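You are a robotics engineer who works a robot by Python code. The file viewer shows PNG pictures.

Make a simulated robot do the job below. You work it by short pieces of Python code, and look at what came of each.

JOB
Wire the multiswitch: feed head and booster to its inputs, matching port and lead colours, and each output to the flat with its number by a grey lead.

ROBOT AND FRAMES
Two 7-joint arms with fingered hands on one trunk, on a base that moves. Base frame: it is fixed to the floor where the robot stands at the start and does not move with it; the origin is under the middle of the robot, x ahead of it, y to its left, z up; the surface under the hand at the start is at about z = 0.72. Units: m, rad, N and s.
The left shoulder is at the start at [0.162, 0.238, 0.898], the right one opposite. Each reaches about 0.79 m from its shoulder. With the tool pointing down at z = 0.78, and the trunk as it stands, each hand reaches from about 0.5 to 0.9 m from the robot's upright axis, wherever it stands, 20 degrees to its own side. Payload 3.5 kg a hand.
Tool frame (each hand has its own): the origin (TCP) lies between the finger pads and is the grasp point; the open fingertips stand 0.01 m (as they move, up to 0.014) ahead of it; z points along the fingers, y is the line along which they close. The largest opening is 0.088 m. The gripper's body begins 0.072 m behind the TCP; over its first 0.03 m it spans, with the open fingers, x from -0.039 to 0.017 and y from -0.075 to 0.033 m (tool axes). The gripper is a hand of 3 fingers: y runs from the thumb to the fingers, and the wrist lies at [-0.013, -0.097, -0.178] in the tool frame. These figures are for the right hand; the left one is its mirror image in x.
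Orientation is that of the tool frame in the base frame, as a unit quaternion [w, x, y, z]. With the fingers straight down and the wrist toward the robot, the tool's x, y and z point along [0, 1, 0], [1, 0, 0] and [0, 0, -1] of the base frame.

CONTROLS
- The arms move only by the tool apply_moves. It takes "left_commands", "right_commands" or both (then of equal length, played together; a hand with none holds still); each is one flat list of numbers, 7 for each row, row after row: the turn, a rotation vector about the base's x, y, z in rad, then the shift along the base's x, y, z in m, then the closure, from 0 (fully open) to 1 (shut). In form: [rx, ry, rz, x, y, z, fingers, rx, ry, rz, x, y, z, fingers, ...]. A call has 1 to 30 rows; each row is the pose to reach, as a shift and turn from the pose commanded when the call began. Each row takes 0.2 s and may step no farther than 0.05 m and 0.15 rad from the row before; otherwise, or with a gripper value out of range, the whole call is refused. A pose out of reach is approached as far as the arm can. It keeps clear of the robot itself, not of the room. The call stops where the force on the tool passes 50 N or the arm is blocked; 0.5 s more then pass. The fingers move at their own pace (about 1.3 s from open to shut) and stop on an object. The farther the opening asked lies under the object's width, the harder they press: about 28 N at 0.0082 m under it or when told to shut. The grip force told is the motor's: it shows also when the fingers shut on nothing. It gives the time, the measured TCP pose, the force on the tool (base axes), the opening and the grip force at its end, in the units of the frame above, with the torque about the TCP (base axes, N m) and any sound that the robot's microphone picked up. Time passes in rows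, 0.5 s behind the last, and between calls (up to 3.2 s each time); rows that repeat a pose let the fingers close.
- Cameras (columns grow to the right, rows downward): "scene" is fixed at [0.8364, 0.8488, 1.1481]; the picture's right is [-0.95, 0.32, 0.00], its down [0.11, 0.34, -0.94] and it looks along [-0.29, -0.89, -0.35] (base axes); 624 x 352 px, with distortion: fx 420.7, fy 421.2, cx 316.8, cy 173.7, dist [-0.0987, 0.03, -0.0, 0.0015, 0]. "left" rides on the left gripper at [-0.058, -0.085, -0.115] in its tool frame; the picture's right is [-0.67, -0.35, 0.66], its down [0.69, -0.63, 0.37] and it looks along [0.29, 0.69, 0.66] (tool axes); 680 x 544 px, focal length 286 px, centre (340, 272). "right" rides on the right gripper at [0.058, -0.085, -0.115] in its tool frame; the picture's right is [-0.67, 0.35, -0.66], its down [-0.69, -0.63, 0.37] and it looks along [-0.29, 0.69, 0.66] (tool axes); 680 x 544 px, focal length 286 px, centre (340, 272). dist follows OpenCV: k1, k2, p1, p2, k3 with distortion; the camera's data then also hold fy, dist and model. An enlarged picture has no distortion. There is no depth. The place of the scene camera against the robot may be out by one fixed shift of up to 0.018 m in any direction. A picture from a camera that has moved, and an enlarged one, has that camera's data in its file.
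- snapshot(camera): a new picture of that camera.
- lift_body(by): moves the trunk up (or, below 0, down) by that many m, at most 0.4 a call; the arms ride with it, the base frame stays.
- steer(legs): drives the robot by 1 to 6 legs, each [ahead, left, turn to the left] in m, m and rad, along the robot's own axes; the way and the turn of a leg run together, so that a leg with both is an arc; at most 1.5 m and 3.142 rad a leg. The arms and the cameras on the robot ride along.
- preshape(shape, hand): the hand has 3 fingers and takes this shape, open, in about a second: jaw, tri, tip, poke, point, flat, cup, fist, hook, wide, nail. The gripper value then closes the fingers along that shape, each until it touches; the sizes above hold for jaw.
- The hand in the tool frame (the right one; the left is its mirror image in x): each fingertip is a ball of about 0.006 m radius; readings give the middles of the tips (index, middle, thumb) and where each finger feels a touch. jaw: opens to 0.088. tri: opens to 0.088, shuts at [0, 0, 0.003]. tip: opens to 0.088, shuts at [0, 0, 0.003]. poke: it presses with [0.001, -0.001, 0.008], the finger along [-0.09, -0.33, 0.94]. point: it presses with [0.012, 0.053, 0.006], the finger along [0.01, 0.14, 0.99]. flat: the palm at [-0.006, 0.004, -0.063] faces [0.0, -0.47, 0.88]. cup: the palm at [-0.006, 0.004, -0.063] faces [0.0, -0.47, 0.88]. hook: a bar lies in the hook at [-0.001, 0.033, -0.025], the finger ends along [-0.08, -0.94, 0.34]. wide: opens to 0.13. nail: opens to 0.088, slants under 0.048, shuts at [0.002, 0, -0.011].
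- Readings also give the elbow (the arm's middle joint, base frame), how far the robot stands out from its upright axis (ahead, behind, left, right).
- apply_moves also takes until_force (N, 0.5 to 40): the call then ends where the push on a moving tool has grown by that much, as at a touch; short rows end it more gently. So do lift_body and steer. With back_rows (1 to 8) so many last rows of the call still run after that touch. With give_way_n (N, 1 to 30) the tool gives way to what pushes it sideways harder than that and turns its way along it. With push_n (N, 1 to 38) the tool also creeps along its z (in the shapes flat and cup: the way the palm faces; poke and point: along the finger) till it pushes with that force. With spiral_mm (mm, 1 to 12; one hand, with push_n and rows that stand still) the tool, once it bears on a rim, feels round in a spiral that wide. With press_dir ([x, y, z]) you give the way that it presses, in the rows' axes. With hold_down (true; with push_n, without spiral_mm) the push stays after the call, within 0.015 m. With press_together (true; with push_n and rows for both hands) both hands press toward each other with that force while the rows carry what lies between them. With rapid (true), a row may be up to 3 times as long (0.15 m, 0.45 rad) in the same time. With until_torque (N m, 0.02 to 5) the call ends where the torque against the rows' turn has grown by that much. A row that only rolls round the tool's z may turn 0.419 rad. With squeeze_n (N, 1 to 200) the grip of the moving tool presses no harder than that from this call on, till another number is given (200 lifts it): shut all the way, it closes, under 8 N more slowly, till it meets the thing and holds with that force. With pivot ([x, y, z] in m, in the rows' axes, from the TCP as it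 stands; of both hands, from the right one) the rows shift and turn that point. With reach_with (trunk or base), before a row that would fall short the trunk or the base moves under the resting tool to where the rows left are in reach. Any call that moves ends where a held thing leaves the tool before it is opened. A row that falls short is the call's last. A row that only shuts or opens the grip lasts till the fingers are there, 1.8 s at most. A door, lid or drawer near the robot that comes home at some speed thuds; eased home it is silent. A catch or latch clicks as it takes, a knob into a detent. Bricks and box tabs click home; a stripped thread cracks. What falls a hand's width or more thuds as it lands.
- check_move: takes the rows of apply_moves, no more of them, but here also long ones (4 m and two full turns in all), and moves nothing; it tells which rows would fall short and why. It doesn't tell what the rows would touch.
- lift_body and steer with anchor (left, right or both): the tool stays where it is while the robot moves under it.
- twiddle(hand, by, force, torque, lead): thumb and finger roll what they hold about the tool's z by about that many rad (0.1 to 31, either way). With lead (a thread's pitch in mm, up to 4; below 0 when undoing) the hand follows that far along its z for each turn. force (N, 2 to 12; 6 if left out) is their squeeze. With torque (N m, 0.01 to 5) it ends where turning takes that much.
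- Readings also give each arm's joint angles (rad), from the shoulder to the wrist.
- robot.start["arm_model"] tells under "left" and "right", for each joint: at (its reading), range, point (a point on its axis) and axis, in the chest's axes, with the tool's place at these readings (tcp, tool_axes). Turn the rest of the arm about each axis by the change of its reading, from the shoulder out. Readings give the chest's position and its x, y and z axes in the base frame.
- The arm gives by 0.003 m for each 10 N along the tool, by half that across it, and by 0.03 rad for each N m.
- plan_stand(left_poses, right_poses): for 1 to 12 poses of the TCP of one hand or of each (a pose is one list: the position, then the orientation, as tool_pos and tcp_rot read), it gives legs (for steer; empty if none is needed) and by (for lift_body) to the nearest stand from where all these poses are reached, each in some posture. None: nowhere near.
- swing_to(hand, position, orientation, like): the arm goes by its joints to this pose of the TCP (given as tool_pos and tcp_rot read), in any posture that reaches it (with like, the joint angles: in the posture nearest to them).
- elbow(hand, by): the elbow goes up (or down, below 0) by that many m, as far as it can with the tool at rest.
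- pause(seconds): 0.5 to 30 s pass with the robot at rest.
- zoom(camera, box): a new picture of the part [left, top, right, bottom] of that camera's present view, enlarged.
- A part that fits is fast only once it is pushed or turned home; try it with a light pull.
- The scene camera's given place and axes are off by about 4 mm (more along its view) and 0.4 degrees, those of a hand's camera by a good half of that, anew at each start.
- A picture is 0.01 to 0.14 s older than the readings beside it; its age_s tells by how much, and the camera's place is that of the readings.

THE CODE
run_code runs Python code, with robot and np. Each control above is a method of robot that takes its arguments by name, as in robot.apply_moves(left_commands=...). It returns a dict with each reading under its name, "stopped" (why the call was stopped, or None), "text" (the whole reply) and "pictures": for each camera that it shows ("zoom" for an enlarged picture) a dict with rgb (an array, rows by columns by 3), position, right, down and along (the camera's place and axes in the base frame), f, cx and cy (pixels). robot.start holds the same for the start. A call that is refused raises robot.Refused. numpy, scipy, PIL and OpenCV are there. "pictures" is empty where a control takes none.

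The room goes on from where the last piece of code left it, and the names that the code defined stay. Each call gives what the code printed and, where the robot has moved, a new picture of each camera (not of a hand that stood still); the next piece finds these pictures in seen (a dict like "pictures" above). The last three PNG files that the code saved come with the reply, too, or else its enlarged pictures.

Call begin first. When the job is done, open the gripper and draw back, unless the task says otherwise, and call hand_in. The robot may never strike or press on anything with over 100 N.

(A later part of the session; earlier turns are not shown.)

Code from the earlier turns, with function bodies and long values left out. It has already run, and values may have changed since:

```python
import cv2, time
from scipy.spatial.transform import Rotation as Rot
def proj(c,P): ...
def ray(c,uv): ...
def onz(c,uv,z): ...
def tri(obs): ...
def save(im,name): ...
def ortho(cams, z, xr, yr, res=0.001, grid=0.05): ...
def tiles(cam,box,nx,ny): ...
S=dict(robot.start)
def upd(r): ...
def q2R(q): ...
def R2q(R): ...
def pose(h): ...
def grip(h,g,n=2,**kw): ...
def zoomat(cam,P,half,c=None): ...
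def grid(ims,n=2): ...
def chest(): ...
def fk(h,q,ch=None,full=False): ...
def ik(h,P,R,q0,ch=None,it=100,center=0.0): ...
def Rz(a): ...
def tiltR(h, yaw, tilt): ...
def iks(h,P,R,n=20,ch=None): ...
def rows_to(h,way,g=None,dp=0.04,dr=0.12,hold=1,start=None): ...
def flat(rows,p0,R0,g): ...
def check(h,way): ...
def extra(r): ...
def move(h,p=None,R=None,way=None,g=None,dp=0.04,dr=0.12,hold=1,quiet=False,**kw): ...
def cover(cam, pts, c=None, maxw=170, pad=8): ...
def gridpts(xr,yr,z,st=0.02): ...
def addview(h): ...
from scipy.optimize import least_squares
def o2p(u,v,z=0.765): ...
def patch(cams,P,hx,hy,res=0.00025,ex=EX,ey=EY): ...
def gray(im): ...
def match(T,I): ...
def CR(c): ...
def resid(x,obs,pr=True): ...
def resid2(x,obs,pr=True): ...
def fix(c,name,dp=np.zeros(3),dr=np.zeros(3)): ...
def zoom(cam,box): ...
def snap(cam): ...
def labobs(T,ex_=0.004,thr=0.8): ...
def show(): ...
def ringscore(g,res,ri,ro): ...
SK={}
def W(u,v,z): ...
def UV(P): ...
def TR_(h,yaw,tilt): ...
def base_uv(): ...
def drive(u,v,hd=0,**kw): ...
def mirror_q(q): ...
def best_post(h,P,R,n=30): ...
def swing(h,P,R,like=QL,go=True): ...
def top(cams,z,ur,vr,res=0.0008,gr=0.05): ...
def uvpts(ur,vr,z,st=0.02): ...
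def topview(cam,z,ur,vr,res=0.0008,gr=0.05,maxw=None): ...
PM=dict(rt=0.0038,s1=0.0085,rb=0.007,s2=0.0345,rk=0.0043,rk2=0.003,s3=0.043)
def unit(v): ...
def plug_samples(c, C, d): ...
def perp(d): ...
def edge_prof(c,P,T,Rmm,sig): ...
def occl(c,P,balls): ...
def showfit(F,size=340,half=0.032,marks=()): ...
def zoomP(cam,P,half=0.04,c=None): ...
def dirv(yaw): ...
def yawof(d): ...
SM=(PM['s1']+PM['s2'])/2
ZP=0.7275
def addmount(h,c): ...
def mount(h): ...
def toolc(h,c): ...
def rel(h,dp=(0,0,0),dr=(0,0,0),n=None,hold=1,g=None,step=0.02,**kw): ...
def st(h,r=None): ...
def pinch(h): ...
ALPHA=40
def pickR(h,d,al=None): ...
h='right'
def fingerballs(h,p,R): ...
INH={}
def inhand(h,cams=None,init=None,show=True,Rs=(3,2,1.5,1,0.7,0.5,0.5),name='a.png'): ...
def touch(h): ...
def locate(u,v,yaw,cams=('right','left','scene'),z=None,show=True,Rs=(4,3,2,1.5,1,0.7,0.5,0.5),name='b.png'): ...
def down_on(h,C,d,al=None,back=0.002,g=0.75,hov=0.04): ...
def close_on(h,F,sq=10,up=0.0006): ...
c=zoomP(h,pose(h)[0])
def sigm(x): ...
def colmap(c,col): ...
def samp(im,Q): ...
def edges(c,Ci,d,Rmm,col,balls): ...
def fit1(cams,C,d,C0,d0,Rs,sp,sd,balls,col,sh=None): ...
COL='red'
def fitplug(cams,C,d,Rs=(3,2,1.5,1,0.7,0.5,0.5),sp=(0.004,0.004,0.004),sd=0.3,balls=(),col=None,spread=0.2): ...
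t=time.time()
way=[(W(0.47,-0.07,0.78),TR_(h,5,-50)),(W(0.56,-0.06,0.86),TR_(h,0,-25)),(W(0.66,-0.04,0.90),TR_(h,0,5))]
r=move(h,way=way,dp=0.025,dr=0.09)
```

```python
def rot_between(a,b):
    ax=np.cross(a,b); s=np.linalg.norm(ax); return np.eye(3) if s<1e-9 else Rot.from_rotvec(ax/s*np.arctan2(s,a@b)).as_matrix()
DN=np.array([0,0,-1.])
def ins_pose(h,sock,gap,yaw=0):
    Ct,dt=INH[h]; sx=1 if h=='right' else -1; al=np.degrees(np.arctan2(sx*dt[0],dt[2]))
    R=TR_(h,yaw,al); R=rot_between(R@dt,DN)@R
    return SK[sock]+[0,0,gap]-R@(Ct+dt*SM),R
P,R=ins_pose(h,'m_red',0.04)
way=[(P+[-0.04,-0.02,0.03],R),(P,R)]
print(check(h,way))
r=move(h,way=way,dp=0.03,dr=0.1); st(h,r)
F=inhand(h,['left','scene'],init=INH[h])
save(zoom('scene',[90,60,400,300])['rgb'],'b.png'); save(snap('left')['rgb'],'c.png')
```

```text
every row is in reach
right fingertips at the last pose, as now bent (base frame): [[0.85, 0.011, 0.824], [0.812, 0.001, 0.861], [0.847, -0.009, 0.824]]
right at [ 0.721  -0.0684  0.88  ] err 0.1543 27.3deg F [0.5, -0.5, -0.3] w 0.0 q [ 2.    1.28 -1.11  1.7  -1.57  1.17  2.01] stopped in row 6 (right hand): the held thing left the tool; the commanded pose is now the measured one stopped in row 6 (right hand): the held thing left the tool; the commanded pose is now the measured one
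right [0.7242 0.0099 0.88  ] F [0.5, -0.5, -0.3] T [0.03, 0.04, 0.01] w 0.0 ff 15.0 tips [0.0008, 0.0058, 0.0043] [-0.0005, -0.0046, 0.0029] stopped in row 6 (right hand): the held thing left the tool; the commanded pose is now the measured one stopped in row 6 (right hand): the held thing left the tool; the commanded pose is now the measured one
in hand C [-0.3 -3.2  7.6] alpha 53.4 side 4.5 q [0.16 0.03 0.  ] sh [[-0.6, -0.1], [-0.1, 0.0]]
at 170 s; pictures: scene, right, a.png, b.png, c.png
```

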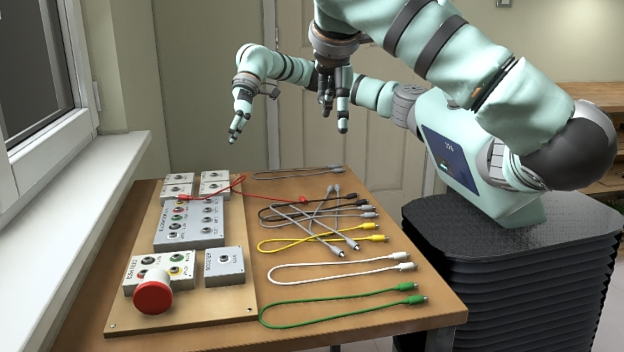

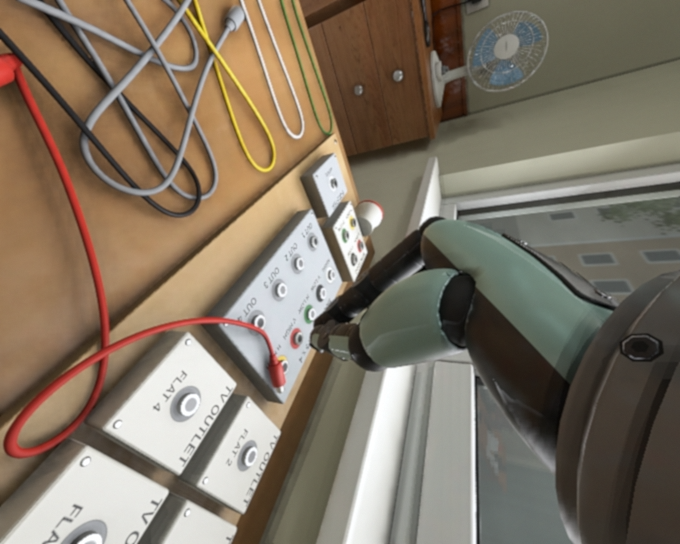

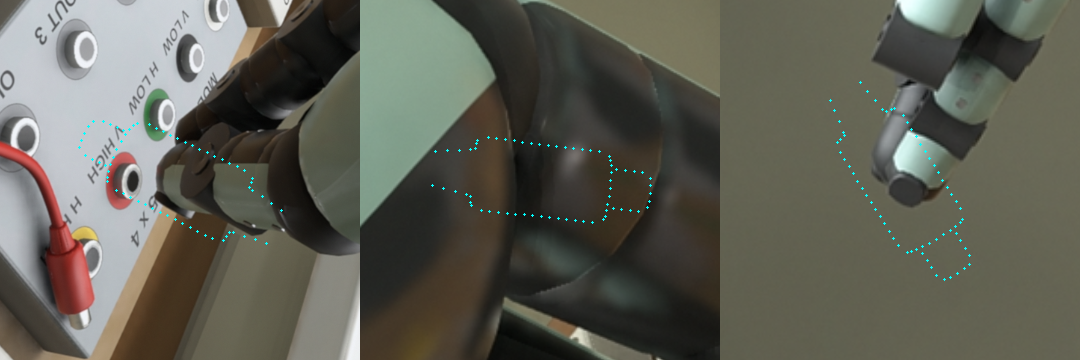

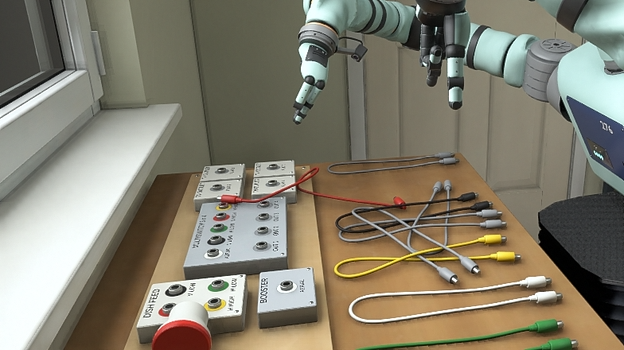

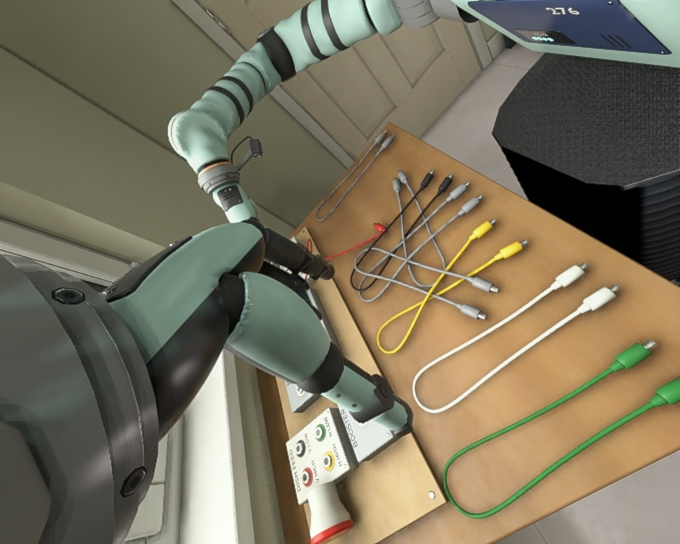

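```python
grip(h,0.6,2)
move(h,W(0.64,-0.06,0.95),TR_(h,-20,0))
move('left',W(0.62,0.34,0.98),TR_('left',30,0))
ims=[]
for cam in ('right','left'):
    im,T=topview(cam,0.735,(0.38,0.92),(-0.22,0.46),0.001,0.05); ims.append(im)
save(np.hstack(ims),'a.png')
save(grid([zoomP('right',W(0.55,0.0,0.73),0.05)['rgb'],zoomP('scene',W(0.55,0.0,0.73),0.05)['rgb']]),'b.png')
```

```text
right at [ 0.6267 -0.1283  0.9512] err 0.0033 0.3deg F [-0.1, -1.3, 0.0] w 0.0328 q [ 2.16  1.48 -1.09  1.71 -1.45  1.62  2.29]  
left at [0.6505 0.2703 0.9798] err 0.0027 0.3deg F [-0.8, 0.1, 0.9] w 0.0857 q [ 2.19  1.54 -1.02  1.77 -1.54  1.68  2.47]
at 174 s; pictures: scene, right, left, a.png, b.png
```

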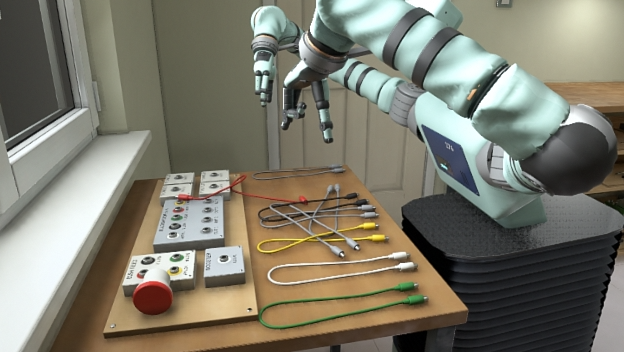

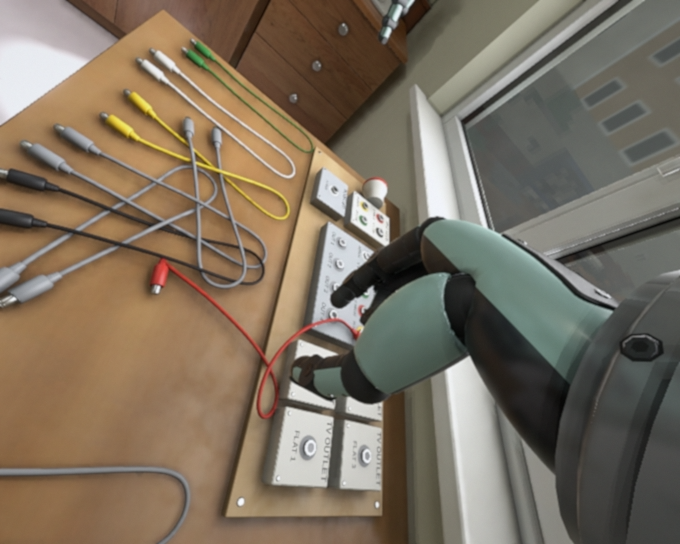

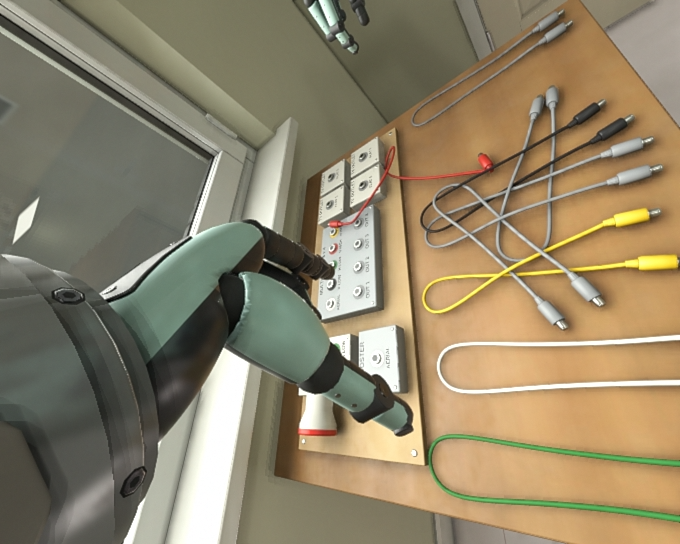

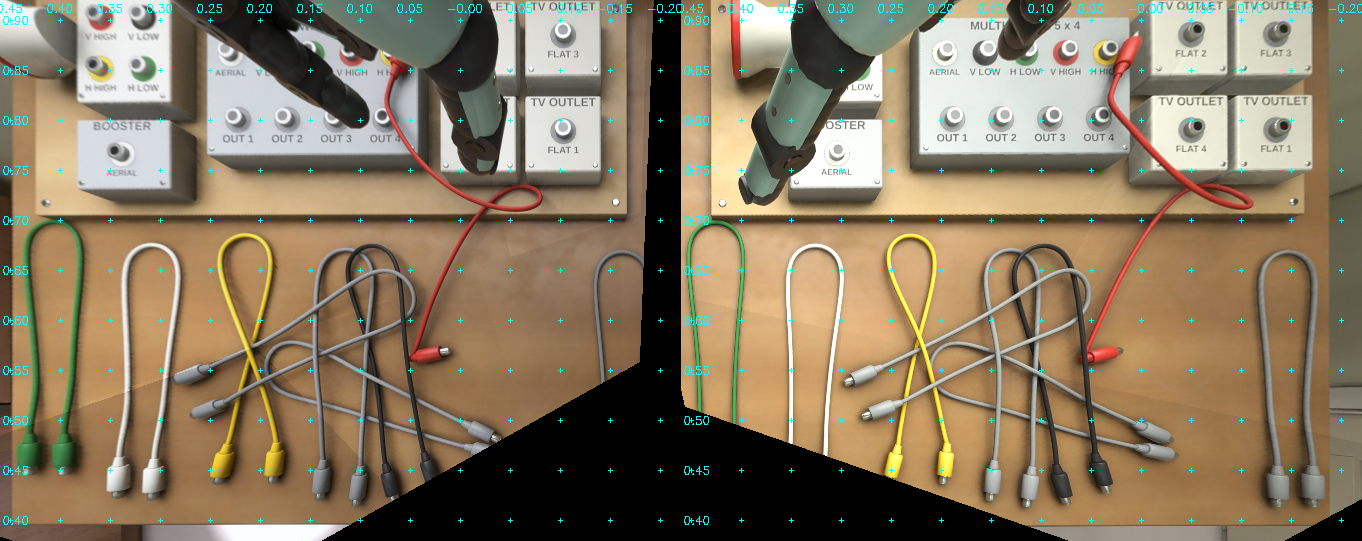

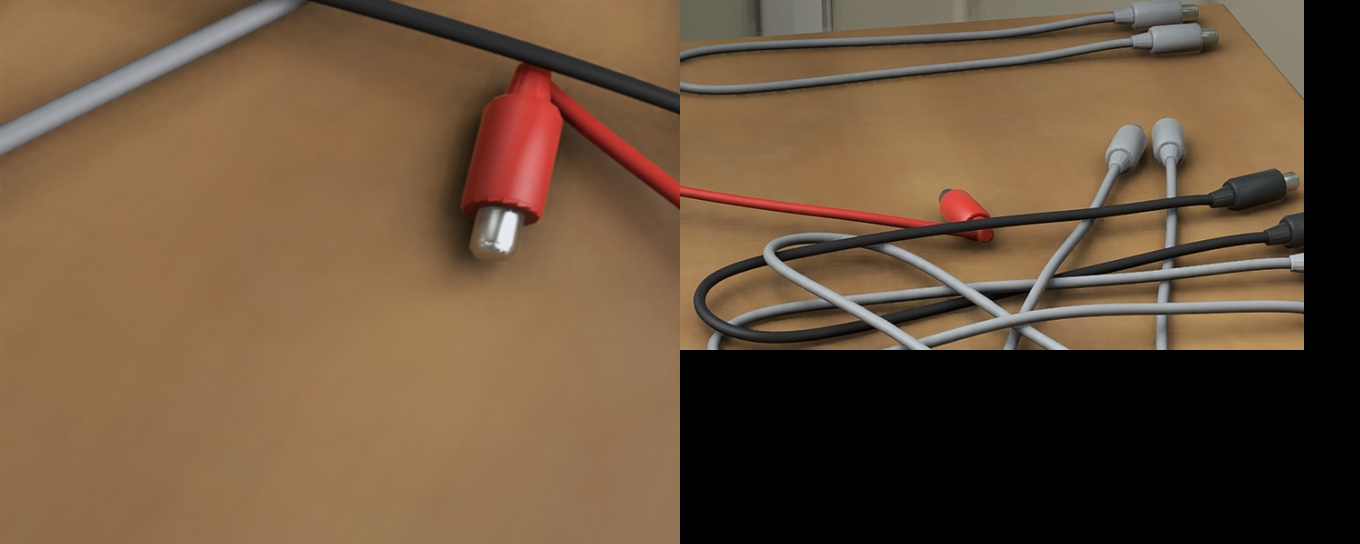

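```python
h='left'; COL='white'
move(h,W(0.50,0.32,0.84),TR_(h,0,-45),g=0.75); upd(robot.pause(seconds=0.6))
F=locate(0.445,0.34,0,('left','right'))
D=down_on(h,F['C'],F['d']); save(showfit(D,300,0.04),'c.png')
close_on(h,D,3,up=0.0002)
r=rel(h,[0,0,0.006]); st(h,r)
def track(h,init=None):
    c0=snap(h); p,R=toolc(h,c0); sx=1 if h=='right' else -1; a=np.radians(ALPHA)
    if init is None:
        dt=np.array([sx*np.sin(a),0,np.cos(a)]); init=(pinch(h)+dt*0.002,dt)
    C=p+R@init[0]
    F=fitplug([zoomP(h,C,c=c0)],C,R@init[1],Rs=(2,1.5,1,0.7,0.5),sp=(0.001,)*3,sd=0.1,balls=fingerballs(h,p,R),spread=0)
    Ct=R.T@(F['C']-p); dt=R.T@F['d']; INH[h]=(Ct,dt); al=np.arctan2(sx*dt[0],dt[2]); e=(Ct-[0,0,0.0027])@[sx*np.cos(al),0,-np.sin(al)]
    print('t',S['clock'],'C',(Ct*1000).round(1),'alpha %.1f side %.1f e %.1f'%(np.degrees(al),np.degrees(np.arcsin(dt[1])),e*1000),F['q'],'w',S[h+'_gripper_width'],'ff',S[h+'_finger_force'],touch(h)); return F
ims=[]
for i in range(8):
    F=track(h,INH[h] if i else None); ims.append(showfit(F,260,0.03)); upd(robot.pause(seconds=4))
save(grid(ims,4),'a.png')
```

```text
left at [0.5322 0.2641 0.8392] err 0.0010 0.3deg F [-0.5, -0.6, -0.2] w 0.0218 q [ 1.8   1.47 -1.16  1.87 -1.03  1.83  2.07]  
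plug [0.4431 0.3376 0.7279] yaw -6.0 pitch -14.3 [0.07 0.16]
down [0.4455 0.3376 0.7384] stop touch [None, None, [0.0048, -0.0185, 0.0075]] off along 0.2 side -3.7 z -10.7 [0.15]
left [0.4493 0.3402 0.7403] F [0.1, 0.7, 2.2] T [0.03, -0.01, -0.01] w 0.0 ff 2.9 tips [-0.0018, -0.0009, 0.0021] [-0.0006, -0.0101, 0.0028]  
[None, None, [0.0043, -0.0149, 0.0064]]
left [0.449  0.3396 0.7467] F [0.9, 0.7, 0.1] T [-0.02, 0.01, 0.03] w 0.0 ff 3.3 tips [-0.0023, 0.0, 0.0021] [0.0, -0.0079, 0.0033]  
t 187.3 C [-2.7 -3.2  3.9] alpha 36.8 side -3.0 e 1.5 [0.01] w 0.0 ff 3.3 [None, None, [0.0043, -0.0149, 0.0064]]
t 191.6 C [-2.6 -3.1  3.8] alpha 37.1 side -1.6 e 1.4 [0.06] w 0.0 ff 3.1 [None, None, [0.0043, -0.0149, 0.0064]]
t 195.6 C [-2.5 -3.1  3.7] alpha 37.4 side -0.6 e 1.4 [0.04] w 0.0 ff 3.1 [None, None, [0.0043, -0.0149, 0.0064]]
t 199.6 C [-2.4 -2.9  3.5] alpha 37.0 side -0.3 e 1.4 [0.02] w 0.0 ff 2.6 [None, None, [0.0043, -0.0149, 0.0064]]
t 203.6 C [-2.  -2.8  3.3] alpha 37.1 side -1.0 e 1.2 [0.02] w 0.0 ff 3.1 [None, None, [0.0043, -0.0149, 0.0064]]
t 207.6 C [-1.6 -2.5  2.7] alpha 37.8 side -0.9 e 1.3 [0.02] w 0.0 ff 3.7 [None, None, [0.0043, -0.0149, 0.0064]]
t 211.6 C [-1.3 -3.   2.9] alpha 38.7 side 0.1 e 0.9 [0.05] w 0.0 ff 3.4 [None, None, [0.0043, -0.0149, 0.0064]]
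t 215.6 C [-1.2 -2.6  2.5] alpha 38.5 side 0.5 e 1.1 [0.02] w 0.0 ff 2.9 [None, None, [0.0043, -0.0149, 0.0064]]
at 220 s; pictures: scene, left, b.png, c.png, a.png
```

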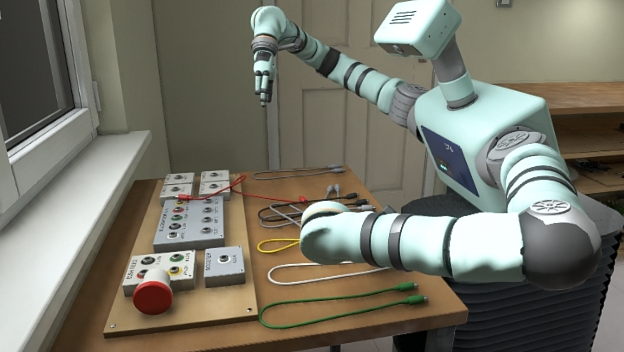

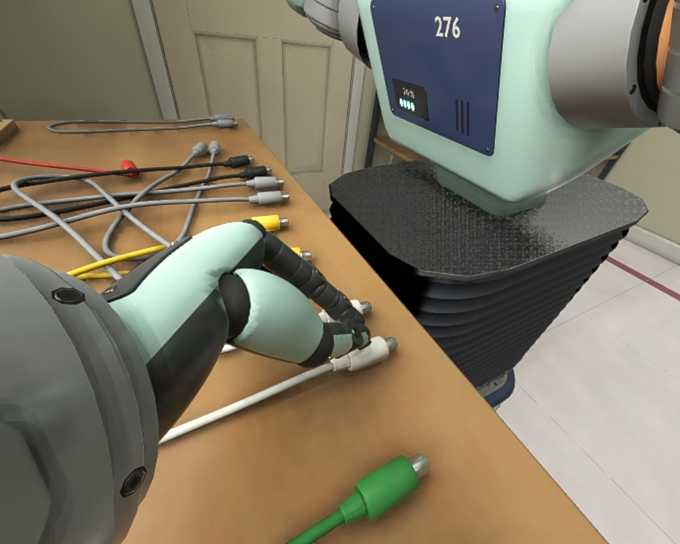

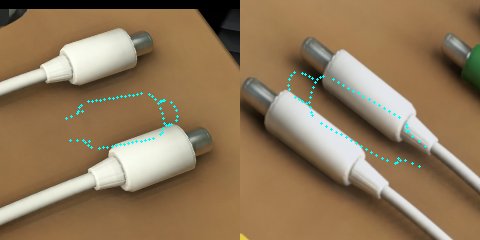

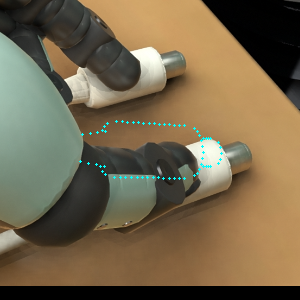

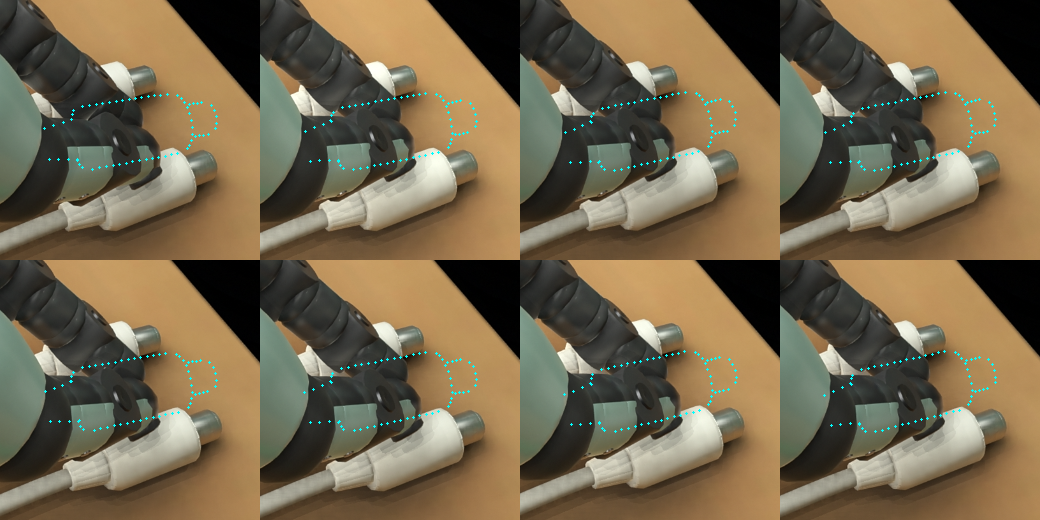

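```python
def escore(cams,C,d,col,balls=()):
    tot=0
    for c in cams:
        P,w,uv,n,o,g,ppm=edges(c,C,d,1.3,col,balls); tot+=(np.minimum(g.max(1),1)*w).sum()
    return tot
def locate(u,v,yaw,cams=('right','left','scene'),z=None,show=True,name='b.png',rng_=0.012,col=None,need=0.5):
    col=col or COL; C=W(u,v,z or ZP); cs=[c for c in (zoomP(k,C,0.05) for k in cams) if c is not None]
    cand=[]
    for a in np.arange(-rng_,rng_+1e-6,0.003):
        for b in np.arange(-rng_,rng_+1e-6,0.002):
            for y in (-10,0,10):
                d=dirv(yaw+y); Ci=C+dirv(yaw)*a+dirv(yaw+90)*b; cand.append((escore(cs,Ci,d,col),Ci,d))
    cand.sort(key=lambda x:-x[0]); best=None
    for s,Ci,d in cand[:4]:
        F=fitplug(cs,Ci,d,sp=(0.004,0.004,0.002),col=col,spread=0)
        if best is None or F['score']>best['score']: best=F
    F=best; print('plug',UV(F['C']),'yaw %.1f pitch %.1f'%(yawof(F['d']),np.degrees(np.arcsin(F['d'][2]))),F['q'])
    if show: save(showfit(F,240,0.04),name)
    assert F['q'].max()>need,'poor fit'
    return F
rel(h,[0,0,0.02]); grip(h,0.6,2)
move(h,W(0.50,0.31,0.84),TR_(h,0,-45),g=0.75); upd(robot.pause(seconds=0.6))
t=time.time(); F=locate(0.445,0.35,0,('left','right')); print(time.time()-t)
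D=down_on(h,F['C'],F['d']); save(showfit(D,300,0.04),'c.png')
assert D['q'][0]>0.5 and abs(D['off'][2])<0.003
close_on(h,D,3,up=0.0002)
r=rel(h,[0,0,0.006]); st(h,r)
ims=[]
for i in range(8):
    F=track(h,INH[h] if i else None); ims.append(showfit(F,260,0.03)); upd(robot.pause(seconds=4))
save(grid(ims,4),'a.png')
```

```text
left at [0.531  0.2548 0.8406] err 0.0010 0.2deg F [-1.0, -0.1, -0.4] w 0.0235 q [ 1.78  1.44 -1.12  1.87 -1.04  1.81  2.12]  
plug [0.4414 0.3472 0.7275] yaw -1.1 pitch -0.0 [0.62 0.51]
3.777721643447876
down [0.4451 0.3442 0.7285] stop touch [None, None, [0.0043, -0.0149, 0.0064]] off along 3.6 side -2.7 z -1.1 [0.67]
left [0.4437 0.3484 0.7293] F [0.3, 0.4, 0.6] T [0.0, 0.0, 0.02] w 0.008 ff 3.3 tips [-0.0004, 0.0111, 0.0046] [0.0, -0.0111, 0.0033]  
[[-0.0001, 0.007, 0.0041], None, [0.0014, -0.0075, 0.0046]]
left [0.4441 0.3479 0.735 ] F [0.0, -0.4, 1.0] T [-0.04, -0.03, 0.0] w 0.0079 ff 3.4 tips [-0.0004, 0.0111, 0.0046] [0.0, -0.0111, 0.0033]  
t 232.0 C [-0.1  0.3  5.1] alpha 42.1 side -2.0 e -1.5 [0.65] w 0.0079 ff 3.4 [[-0.0007, 0.0068, 0.0044], None, [0.0019, -0.006, 0.0038]]
t 236.1 C [0.2 0.8 5.8] alpha 43.0 side -2.6 e -2.2 [0.66] w 0.0079 ff 2.8 [[0.0004, 0.007, 0.0033], None, [0.0011, -0.0064, 0.0039]]
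t 240.1 C [0.4 1.3 6.5] alpha 43.5 side -3.0 e -2.9 [0.66] w 0.0079 ff 3.4 [[0.0004, 0.007, 0.0043], None, [0.0016, -0.006, 0.0035]]
t 244.1 C [0.7 1.8 7.2] alpha 43.9 side -3.1 e -3.6 [0.64] w 0.0079 ff 3.1 [[0.0005, 0.0063, 0.0036], None, [0.001, -0.0062, 0.0033]]
t 248.1 C [0.9 2.2 7.9] alpha 43.9 side -3.1 e -4.3 [0.63] w 0.0079 ff 2.9 [[0.0, 0.0078, 0.0049], None, [0.0012, -0.0063, 0.0037]]
t 252.1 C [1.1 2.6 8.4] alpha 44.2 side -3.4 e -4.8 [0.63] w 0.0079 ff 2.8 [[0.0005, 0.0071, 0.0037], None, [0.0013, -0.0062, 0.0037]]
t 256.1 C [1.3 2.9 8.9] alpha 44.5 side -3.6 e -5.3 [0.65] w 0.0079 ff 2.8 [[0.0009, 0.0068, 0.0043], None, [0.001, -0.0059, 0.0039]]
t 260.1 C [1.3 3.  9. ] alpha 44.8 side -3.9 e -5.4 [0.65] w 0.0079 ff 2.3 [[0.0001, 0.0073, 0.0036], None, [0.0016, -0.0062, 0.0043]]
at 264 s; pictures: scene, left, b.png, c.png, a.png
```

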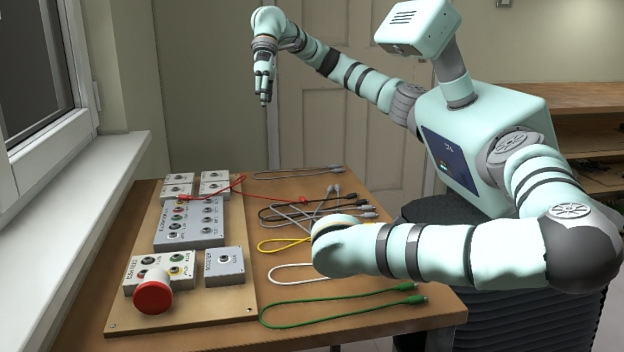

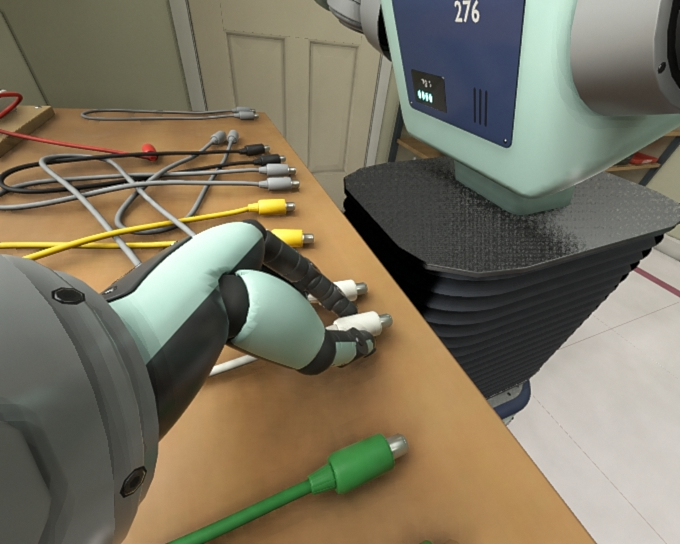

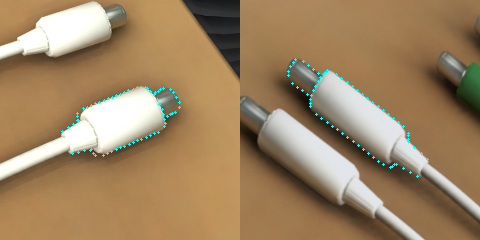

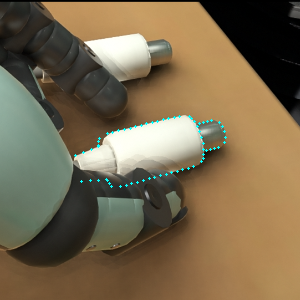

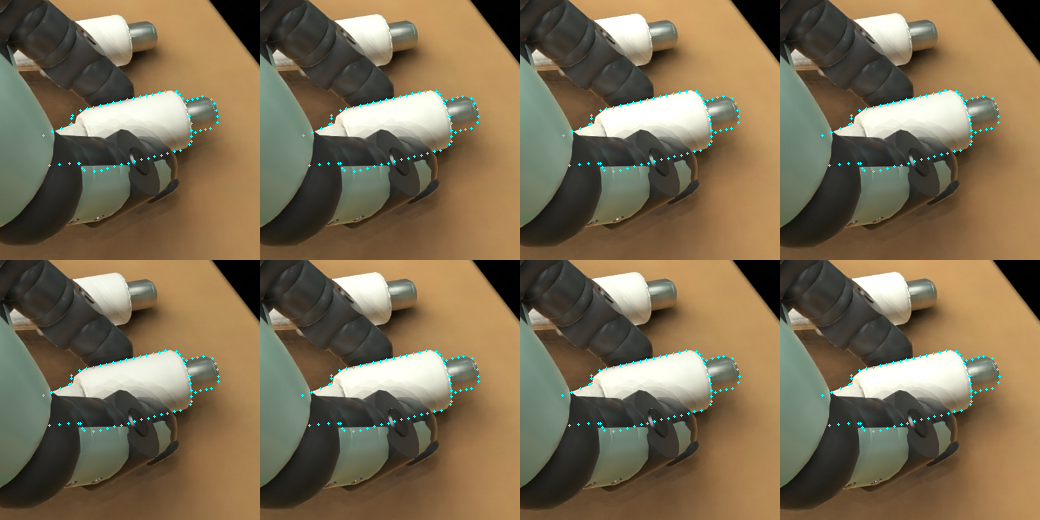

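```python
def fit1(cams,C,d,C0,d0,Rs,sp,sd,balls,col,sh=None,plane=None):
    sh=np.zeros((len(cams),2)) if sh is None else sh; sp=np.array(sp)
    for Rmm in Rs:
        obs=[]
        for i,c in enumerate(cams):
            Ci=C+c['right']*sh[i,0]+c['down']*sh[i,1]
            P,w,uv,n,o,g,ppm=edges(c,Ci,d,Rmm,col,balls)
            gw=g*np.exp(-0.5*(o/ppm/Rmm/1.1)**2); j=gw.argmax(1); gm=g[np.arange(len(j)),j]
            obs.append((P-Ci,uv+o[j][:,None]*n,n,w*np.clip(gm*2,0,1)*((j>0)&(j<40)),ppm))
        a,b=perp(d); sg=np.array([1e-5]+[0.0008]*(len(cams)-1))[:,None]
        def f(x):
            Rr=Rot.from_rotvec(a*x[3]+b*x[4]).as_matrix(); s=x[5:].reshape(-1,2); out=[]
            for i,(c,(Pl,tg,n,w,ppm)) in enumerate(zip(cams,obs)):
                e=((proj(c,C+x[:3]+c['right']*s[i,0]+c['down']*s[i,1]+Pl@Rr.T)-tg)*n).sum(1)/ppm
                k=0.3*Rmm; out.append(np.sqrt(w)*np.sign(e)*k*np.sqrt(np.log1p((e/k)**2))/0.3)
            if plane is not None: out.append([(C+x[:3]-plane[0])@plane[1]/plane[2]])
            return np.r_[np.concatenate(out),(C+x[:3]-C0)/sp,np.cross(Rr@d,d0)/sd,(s/sg).ravel()]
        x=least_squares(f,np.r_[np.zeros(5),sh.ravel()],x_scale=np.r_[[1e-3]*3,0.05,0.05,[1e-3]*sh.size],max_nfev=12).x
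        C=C+x[:3]; d=Rot.from_rotvec(a*x[3]+b*x[4]).apply(d); sh=x[5:].reshape(-1,2)
    q=[];tot=0
    for i,c in enumerate(cams):
        P,w,uv,n,o,g,ppm=edges(c,C+c['right']*sh[i,0]+c['down']*sh[i,1],d,0.25,col,balls)
        s=(np.minimum(g.max(1),1)*w).sum(); tot+=s; q.append(s/max(w.sum(),1))
    return dict(C=C,d=d,sh=sh,q=np.round(q,2),cams=cams,score=tot-0.5*(((C-C0)/sp)**2).sum()*0.5)
def fitplug(cams,C,d,Rs=(3,2,1.5,1,0.7,0.5,0.5),sp=(0.004,0.004,0.004),sd=0.3,balls=(),col=None,spread=0.2,plane=None):
    col=col or COL; C0=np.array(C,float); d0=unit(d); a,b=perp(d0); best=None
    for ra,rb in ((0,0),(1,0),(-1,0),(0,1),(0,-1)) if spread else ((0,0),):
        F=fit1(cams,C0,Rot.from_rotvec((a*ra+b*rb)*spread).apply(d0),C0,d0,Rs,sp,sd,balls,col,plane=plane)
        if best is None or F['score']>best['score']: best=F
    return best
def track(h,cams=(),fresh=False,spread=0.2,al0=None):
    c0=snap(h); p,R=toolc(h,c0); sx=1 if h=='right' else -1; a=np.radians(al0 or ALPHA); pc=pinch(h)
    if fresh:
        dt=np.array([sx*np.sin(a),0,np.cos(a)]); INH[h]=(pc+dt*0.002,dt)
    init=INH[h]; C=p+R@init[0]
    cs=[c for c in [zoomP(h,C,c=c0)]+[zoomP(k,C) for k in cams] if c is not None]
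    F=fitplug(cs,C,R@init[1],sp=(0.003,)*3,sd=0.2,balls=fingerballs(h,p,R),spread=spread,plane=(p+R@pc,R[:,1],0.0002 if len(cs)==1 else 0.0006))
    Ct=R.T@(F['C']-p); dt=R.T@F['d']; INH[h]=(Ct,dt); al=np.arctan2(sx*dt[0],dt[2]); e=(Ct-pc)@[sx*np.cos(al),0,-np.sin(al)]; F['p']=p; F['R']=R; F['e']=e; F['al']=np.degrees(al)
    print('t',S['clock'],'C',(Ct*1000).round(1),'alpha %.1f side %.1f e %.1f tilt %.1f'%(np.degrees(al),np.degrees(np.arcsin(dt[1])),e*1000,np.degrees(np.arccos(-F['d'][2]))),F['q'],'w',S[h+'_gripper_width'],'ff',S[h+'_finger_force'],touch(h)); return F
ims=[showfit(track(h,fresh=True),260,0.03)]
for P,R in ((W(0.47,0.347,0.76),TR_(h,0,-25)),(W(0.50,0.345,0.765),TR_(h,0,10)),(W(0.53,0.345,0.765),TR_(h,0,40))):
    r=move(h,P,R,quiet=True); ims.append(showfit(track(h),260,0.03))
    if r['stopped']: break
for i in range(4):
    upd(robot.pause(seconds=3)); ims.append(showfit(track(h),260,0.03))
save(grid(ims,4),'a.png'); save(zoomat('right',W(0.58,0.33,0.75),130)['rgb'],'b.png')
```

```text
t 264.1 C [-0.3  0.   4.7] alpha 41.5 side -1.3 e -0.4 tilt 91.7 [0.65] w 0.0079 ff 3.1 [[0.0007, 0.0068, 0.0039], None, [0.0009, -0.0059, 0.0042]]
t 265.4 C [-0.4 -0.   4.9] alpha 45.8 side -1.8 e -0.5 tilt 70.7 [0.6] w 0.008 ff 2.5 [[0.0, 0.0069, 0.0035], None, [0.0015, -0.0063, 0.0042]]
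t 267.3 C [-0.5 -0.   5.2] alpha 50.7 side -2.3 e -0.8 tilt 40.6 [0.48] w 0.008 ff 2.4 [[0.0001, 0.0074, 0.003], None, [0.0008, -0.0063, 0.0031]]
left at [0.5505 0.2871 0.7655] err 0.0137 14.0deg F [-0.6, 0.6, -0.1] w 0.008 q [ 0.63  2.35 -0.31  2.52 -0.48  0.26  1.49]  left hand out of reach, approached as far as the arm can: row 4 (row 4: joint 4 at its end (1 is at the shoulder); short by 0.007 m and 0.14 rad)
t 270.1 C [-0.5  0.   6.1] alpha 59.6 side -3.5 e -1.7 tilt 33.8 [0.45] w 0.008 ff 2.6 [[-0.0003, 0.0073, 0.0041], None, [0.0009, -0.0062, 0.004]]
t 273.7 C [-0.6  0.   6. ] alpha 61.9 side -3.8 e -1.6 tilt 36.1 [0.47] w 0.008 ff 2.9 [[0.0001, 0.0075, 0.0034], None, [0.0006, -0.006, 0.0035]]
t 277.3 C [-0.7  0.   6.1] alpha 63.0 side -3.7 e -1.7 tilt 37.3 [0.46] w 0.008 ff 3.0 [[0.0001, 0.0067, 0.0041], None, [0.0017, -0.0057, 0.0039]]
t 280.9 C [-0.7 -0.   6.1] alpha 63.7 side -3.5 e -1.7 tilt 37.9 [0.47] w 0.008 ff 2.9 [[-0.0004, 0.0074, 0.0044], None, [0.0011, -0.0057, 0.0041]]
t 283.9 C [-0.7 -0.   6.2] alpha 63.4 side -3.4 e -1.8 tilt 37.6 [0.47] w 0.008 ff 3.0 [[-0.0007, 0.0072, 0.0037], None, [0.0009, -0.0061, 0.0041]]
at 284 s; pictures: scene, left, a.png, b.png
```

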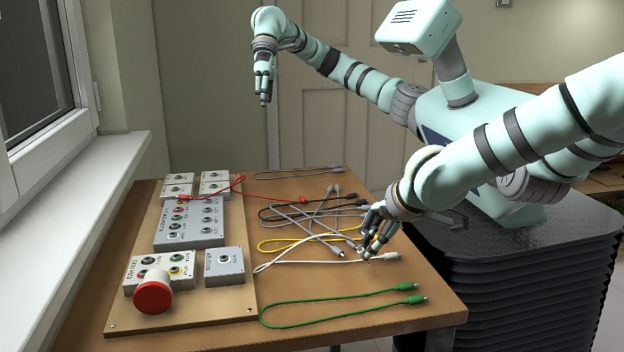

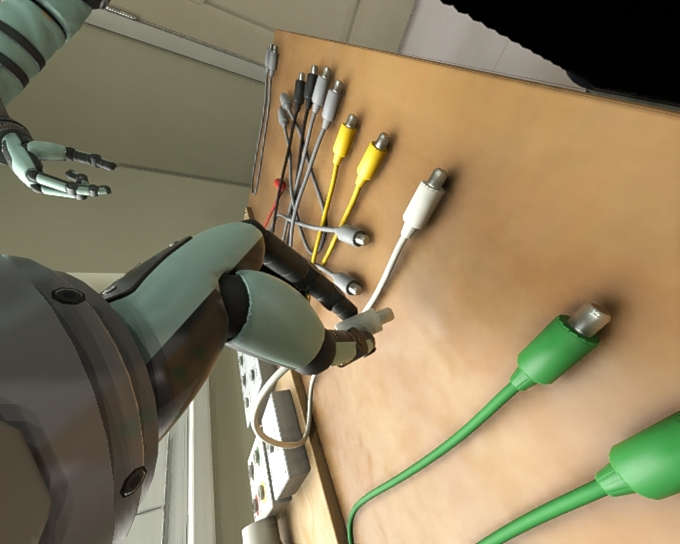

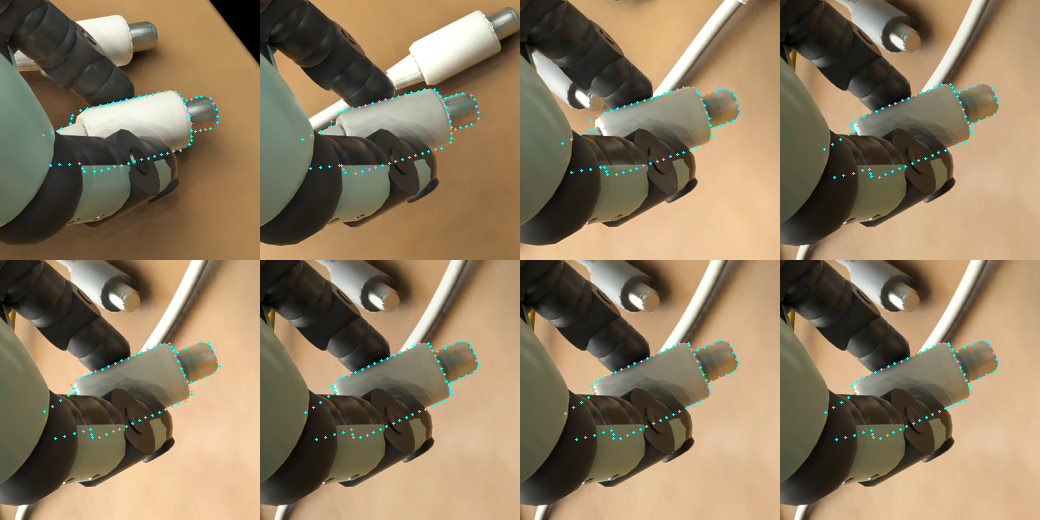

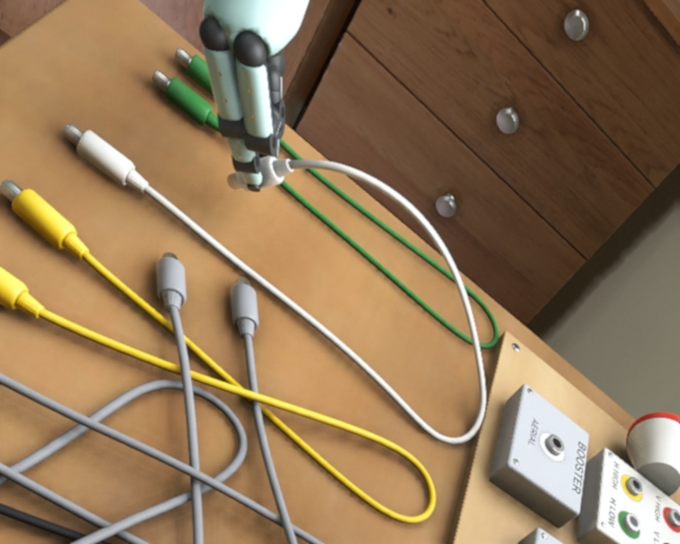

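```python
P,R=ins_pose(h,'b_white',0.03)
way=[(W(0.62,0.34,0.81),TR_(h,0,35)),(P+[-0.02,0,0.015],R),(P,R)]
print(check(h,way))
ims=[]
for w_ in way:
    r=move(h,*w_,dp=0.03); F=track(h); ims.append(showfit(F,260,0.03))
    if r['stopped'] or r['err']>0.01: break
F=track(h,('right','scene')); save(showfit(F,330,0.045),'c.png')
save(grid(ims,4),'a.png'); save(zoomat('right',W(0.7,0.3,0.78),130)['rgb'],'b.png')
```

```text
every row is in reach
left fingertips at the last pose, as now bent (base frame): [[0.78, 0.215, 0.814], [0.742, 0.235, 0.841], [0.782, 0.237, 0.813]]
left at [0.6525 0.271  0.8105] err 0.0008 0.5deg F [0.3, 0.6, 1.1] w 0.0079 q [ 0.24  2.33  0.17  2.19 -0.47  0.32  1.44]  
t 285.3 C [-0.6  0.   6.3] alpha 62.5 side -4.1 e -1.9 tilt 27.8 [0.3] w 0.0079 ff 2.8 [[-0.0003, 0.007, 0.004], None, [0.0004, -0.0058, 0.0047]]
left at [0.7585 0.2269 0.8301] err 0.0011 0.2deg F [0.7, 0.1, -0.3] w 0.0079 q [-0.49  2.34  0.82  2.   -0.51 -0.21  1.36]  
t 287.7 C [-0.7 -0.   6.3] alpha 66.0 side -2.4 e -1.9 tilt 2.9 [0.22] w 0.0079 ff 3.0 [[0.0008, 0.0072, 0.0043], None, [-0.0001, -0.0057, 0.0039]]
left at [0.7763 0.227  0.8161] err 0.0017 0.3deg F [-0.3, 0.2, -0.5] w 0.0079 q [-0.67  2.36  0.97  1.9  -0.61 -0.19  1.4 ]  
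t 288.6 C [-0.9  0.   6.7] alpha 68.2 side -2.4 e -2.3 tilt 4.8 [0.33] w 0.0079 ff 3.2 [[-0.0004, 0.007, 0.0042], None, [-0.0002, -0.0058, 0.004]]
t 288.6 C [-0.4  0.1  6.6] alpha 66.8 side -1.6 e -2.3 tilt 3.7 [0.3  0.49 0.54] w 0.0079 ff 3.2 [[-0.0004, 0.007, 0.0042], None, [-0.0002, -0.0058, 0.004]]
at 289 s; pictures: scene, left, c.png, a.png, b.png
```

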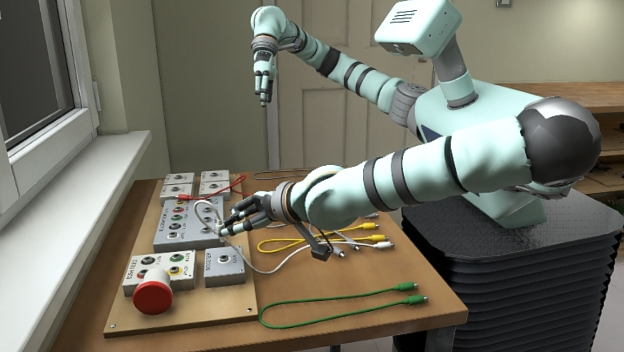

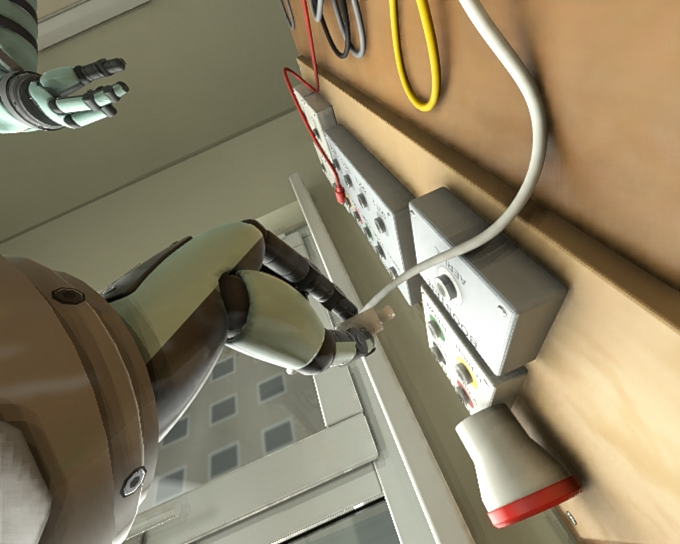

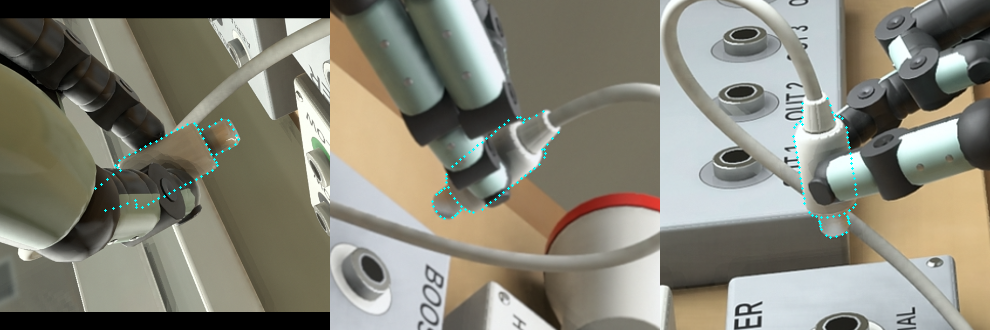

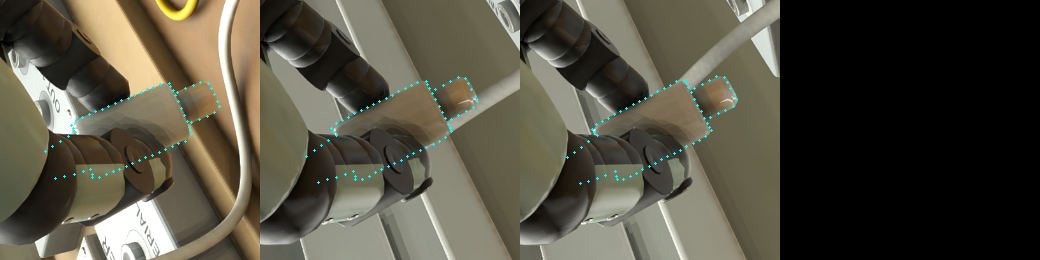

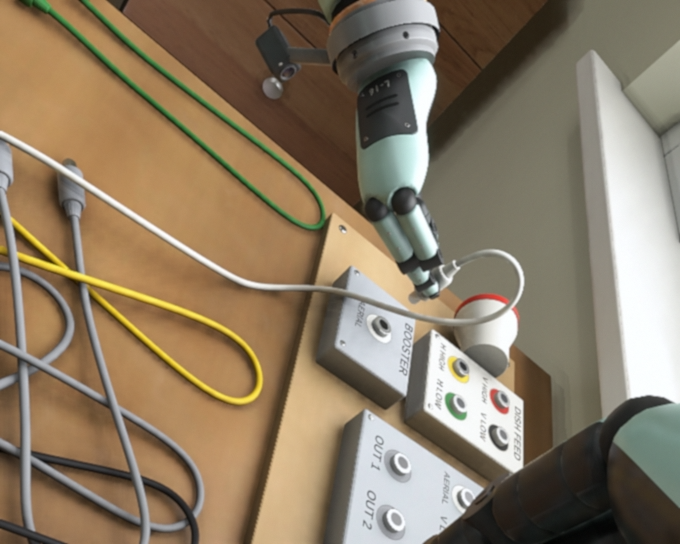

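```python
def ringpts(P,r,n=24): 
    a=np.linspace(0,2*np.pi,n,endpoint=False); return P+r*np.c_[np.cos(a),np.sin(a),0*a],np.c_[-np.sin(a),np.cos(a),0*a]
def ringshift(c,P,rng_=2.5):
    # image-plane shift (m) that lays the socket model on the picture
    pts=[];tg=[]
    for r,z in ((0.0045,0),(0.0072,0),(0.0115,-0.005)):
        a,b=ringpts(P+[0,0,z],r,32); 
        if z<0:
            k=(a-P)@unit((c['position']-P)*[1,1,0])>-0.002; a=a[k]; b=b[k]
        pts.append(a); tg.append(b)
    pts=np.vstack(pts); tg=np.vstack(tg)
    uv,n,o,g,ppm=edge_prof(c,pts,tg,rng_*1.5,0.12); g=np.minimum(g,30)
    best=(-1,0,0); ss=np.arange(-rng_,rng_+1e-6,0.1)
    SX,SY=np.meshgrid(ss,ss); off=(SX[...,None]*n[:,0]+SY[...,None]*n[:,1])*ppm
    f=np.clip((off-o[0])/(o[1]-o[0]),0,39.999); i=f.astype(int); t=f-i; k=np.arange(len(pts))
    sc_=(g[k,i]*(1-t)+g[k,i+1]*t).mean(-1)-0.25*(SX**2+SY**2); j=np.unravel_index(sc_.argmax(),sc_.shape)
    return np.array([SX[j],SY[j]])*1e-3,sc_[j]
def shifted(c,s):
    o=dict(c); o['position']=c['position']-c['right']*s[0]-c['down']*s[1]; return o
def aim(h,sock,cams=('scene',),name='a.png',show=True):
    # plug pose relative to the socket, each camera re-registered on the socket
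    c0=snap(h); p,R=toolc(h,c0); C=p+R@INH[h][0]; mid=(C+SK[sock])/2; half=0.03+np.linalg.norm(C-SK[sock])/2
    cs=[c for c in [zoomP(h,mid,half,c=c0)]+[zoomP(k,mid,half) for k in cams] if c is not None]; cs2=[]; info=[]
    for c in cs:
        s,q=ringshift(c,SK[sock]) if c['name']!='scene' else (np.zeros(2),99); info.append(((s*1000).round(1).tolist(),round(float(q))))
        cs2.append(shifted(c,s) if q>10 else c)
    dp=cs2[0]['position']-cs[0]['position']; p=p+dp; pc=pinch(h)
    F=fitplug(cs2,C+dp,R@INH[h][1],sp=(0.003,)*3,sd=0.2,balls=fingerballs(h,p,R),spread=0.12,plane=(p+R@pc,R[:,1],0.0003 if len(cs)==1 else 0.001))
    INH[h]=(R.T@(F['C']-p),R.T@F['d']); F['tip']=F['C']+F['d']*SM; F['err']=F['tip']-SK[sock]; F['p']=p; F['R']=R
    sx=1 if h=='right' else -1; dt=INH[h][1]; al=np.arctan2(sx*dt[0],dt[2]); e=(INH[h][0]-pc)@[sx*np.cos(al),0,-np.sin(al)]
    print('t',S['clock'],'tip-sock',(UV(F['err'])*1000).round(1),'lean',np.degrees(UV(F['d'])[:2]).round(1),'alpha %.0f e %.1f'%(np.degrees(al),e*1000),F['q'],info,(F['sh'][1:]*1000).round(1).tolist())
    if show: save(showfit(F,330,0.04,marks=list(ringpts(SK[sock],0.0072,4)[0])),name)
    return F
def align(h,F,gap,rot=True,**kw):
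    w=Rot.from_matrix(rot_between(F['d'],DN)).as_rotvec() if rot else np.zeros(3)
    tip=F['tip']-F['p']; dp=-F['err']+[0,0,gap]-(Rot.from_rotvec(w).apply(tip)-tip)
    return rel(h,dp,w,**kw)
F=aim(h,'b_white',('scene','right'),'c.png')
r=align(h,F,0.005); st(h,r)
F=aim(h,'b_white',('scene','right'))
```

```text
t 288.6 tip-sock [-0.8 -0.2 30.4] lean [-3.4 -1.7] alpha 67 e -2.9 [0.22 0.48 0.47] [([1.6, -0.5], 11), ([0.0, 0.0], 99), ([-1.2, -0.9], 14)] [[0.1, 0.0], [0.1, 0.3]]
left [0.7481 0.309  0.7902] F [-0.8, -0.8, 0.6] T [-0.02, 0.0, -0.01] w 0.0079 ff 2.8 tips [-0.0004, 0.0111, 0.0046] [0.0, -0.0111, 0.0033]  
t 290.2 tip-sock [-0.8  0.3  4.1] lean [-0.1  0.1] alpha 67 e -3.2 [0.44 0.55 0.38] [([0.7, 1.2], 10), ([0.0, 0.0], 99), ([-1.5, -0.4], 8)] [[-0.7, -0.4], [-1.0, 0.3]]
at 290 s; pictures: scene, left, c.png, a.png
```

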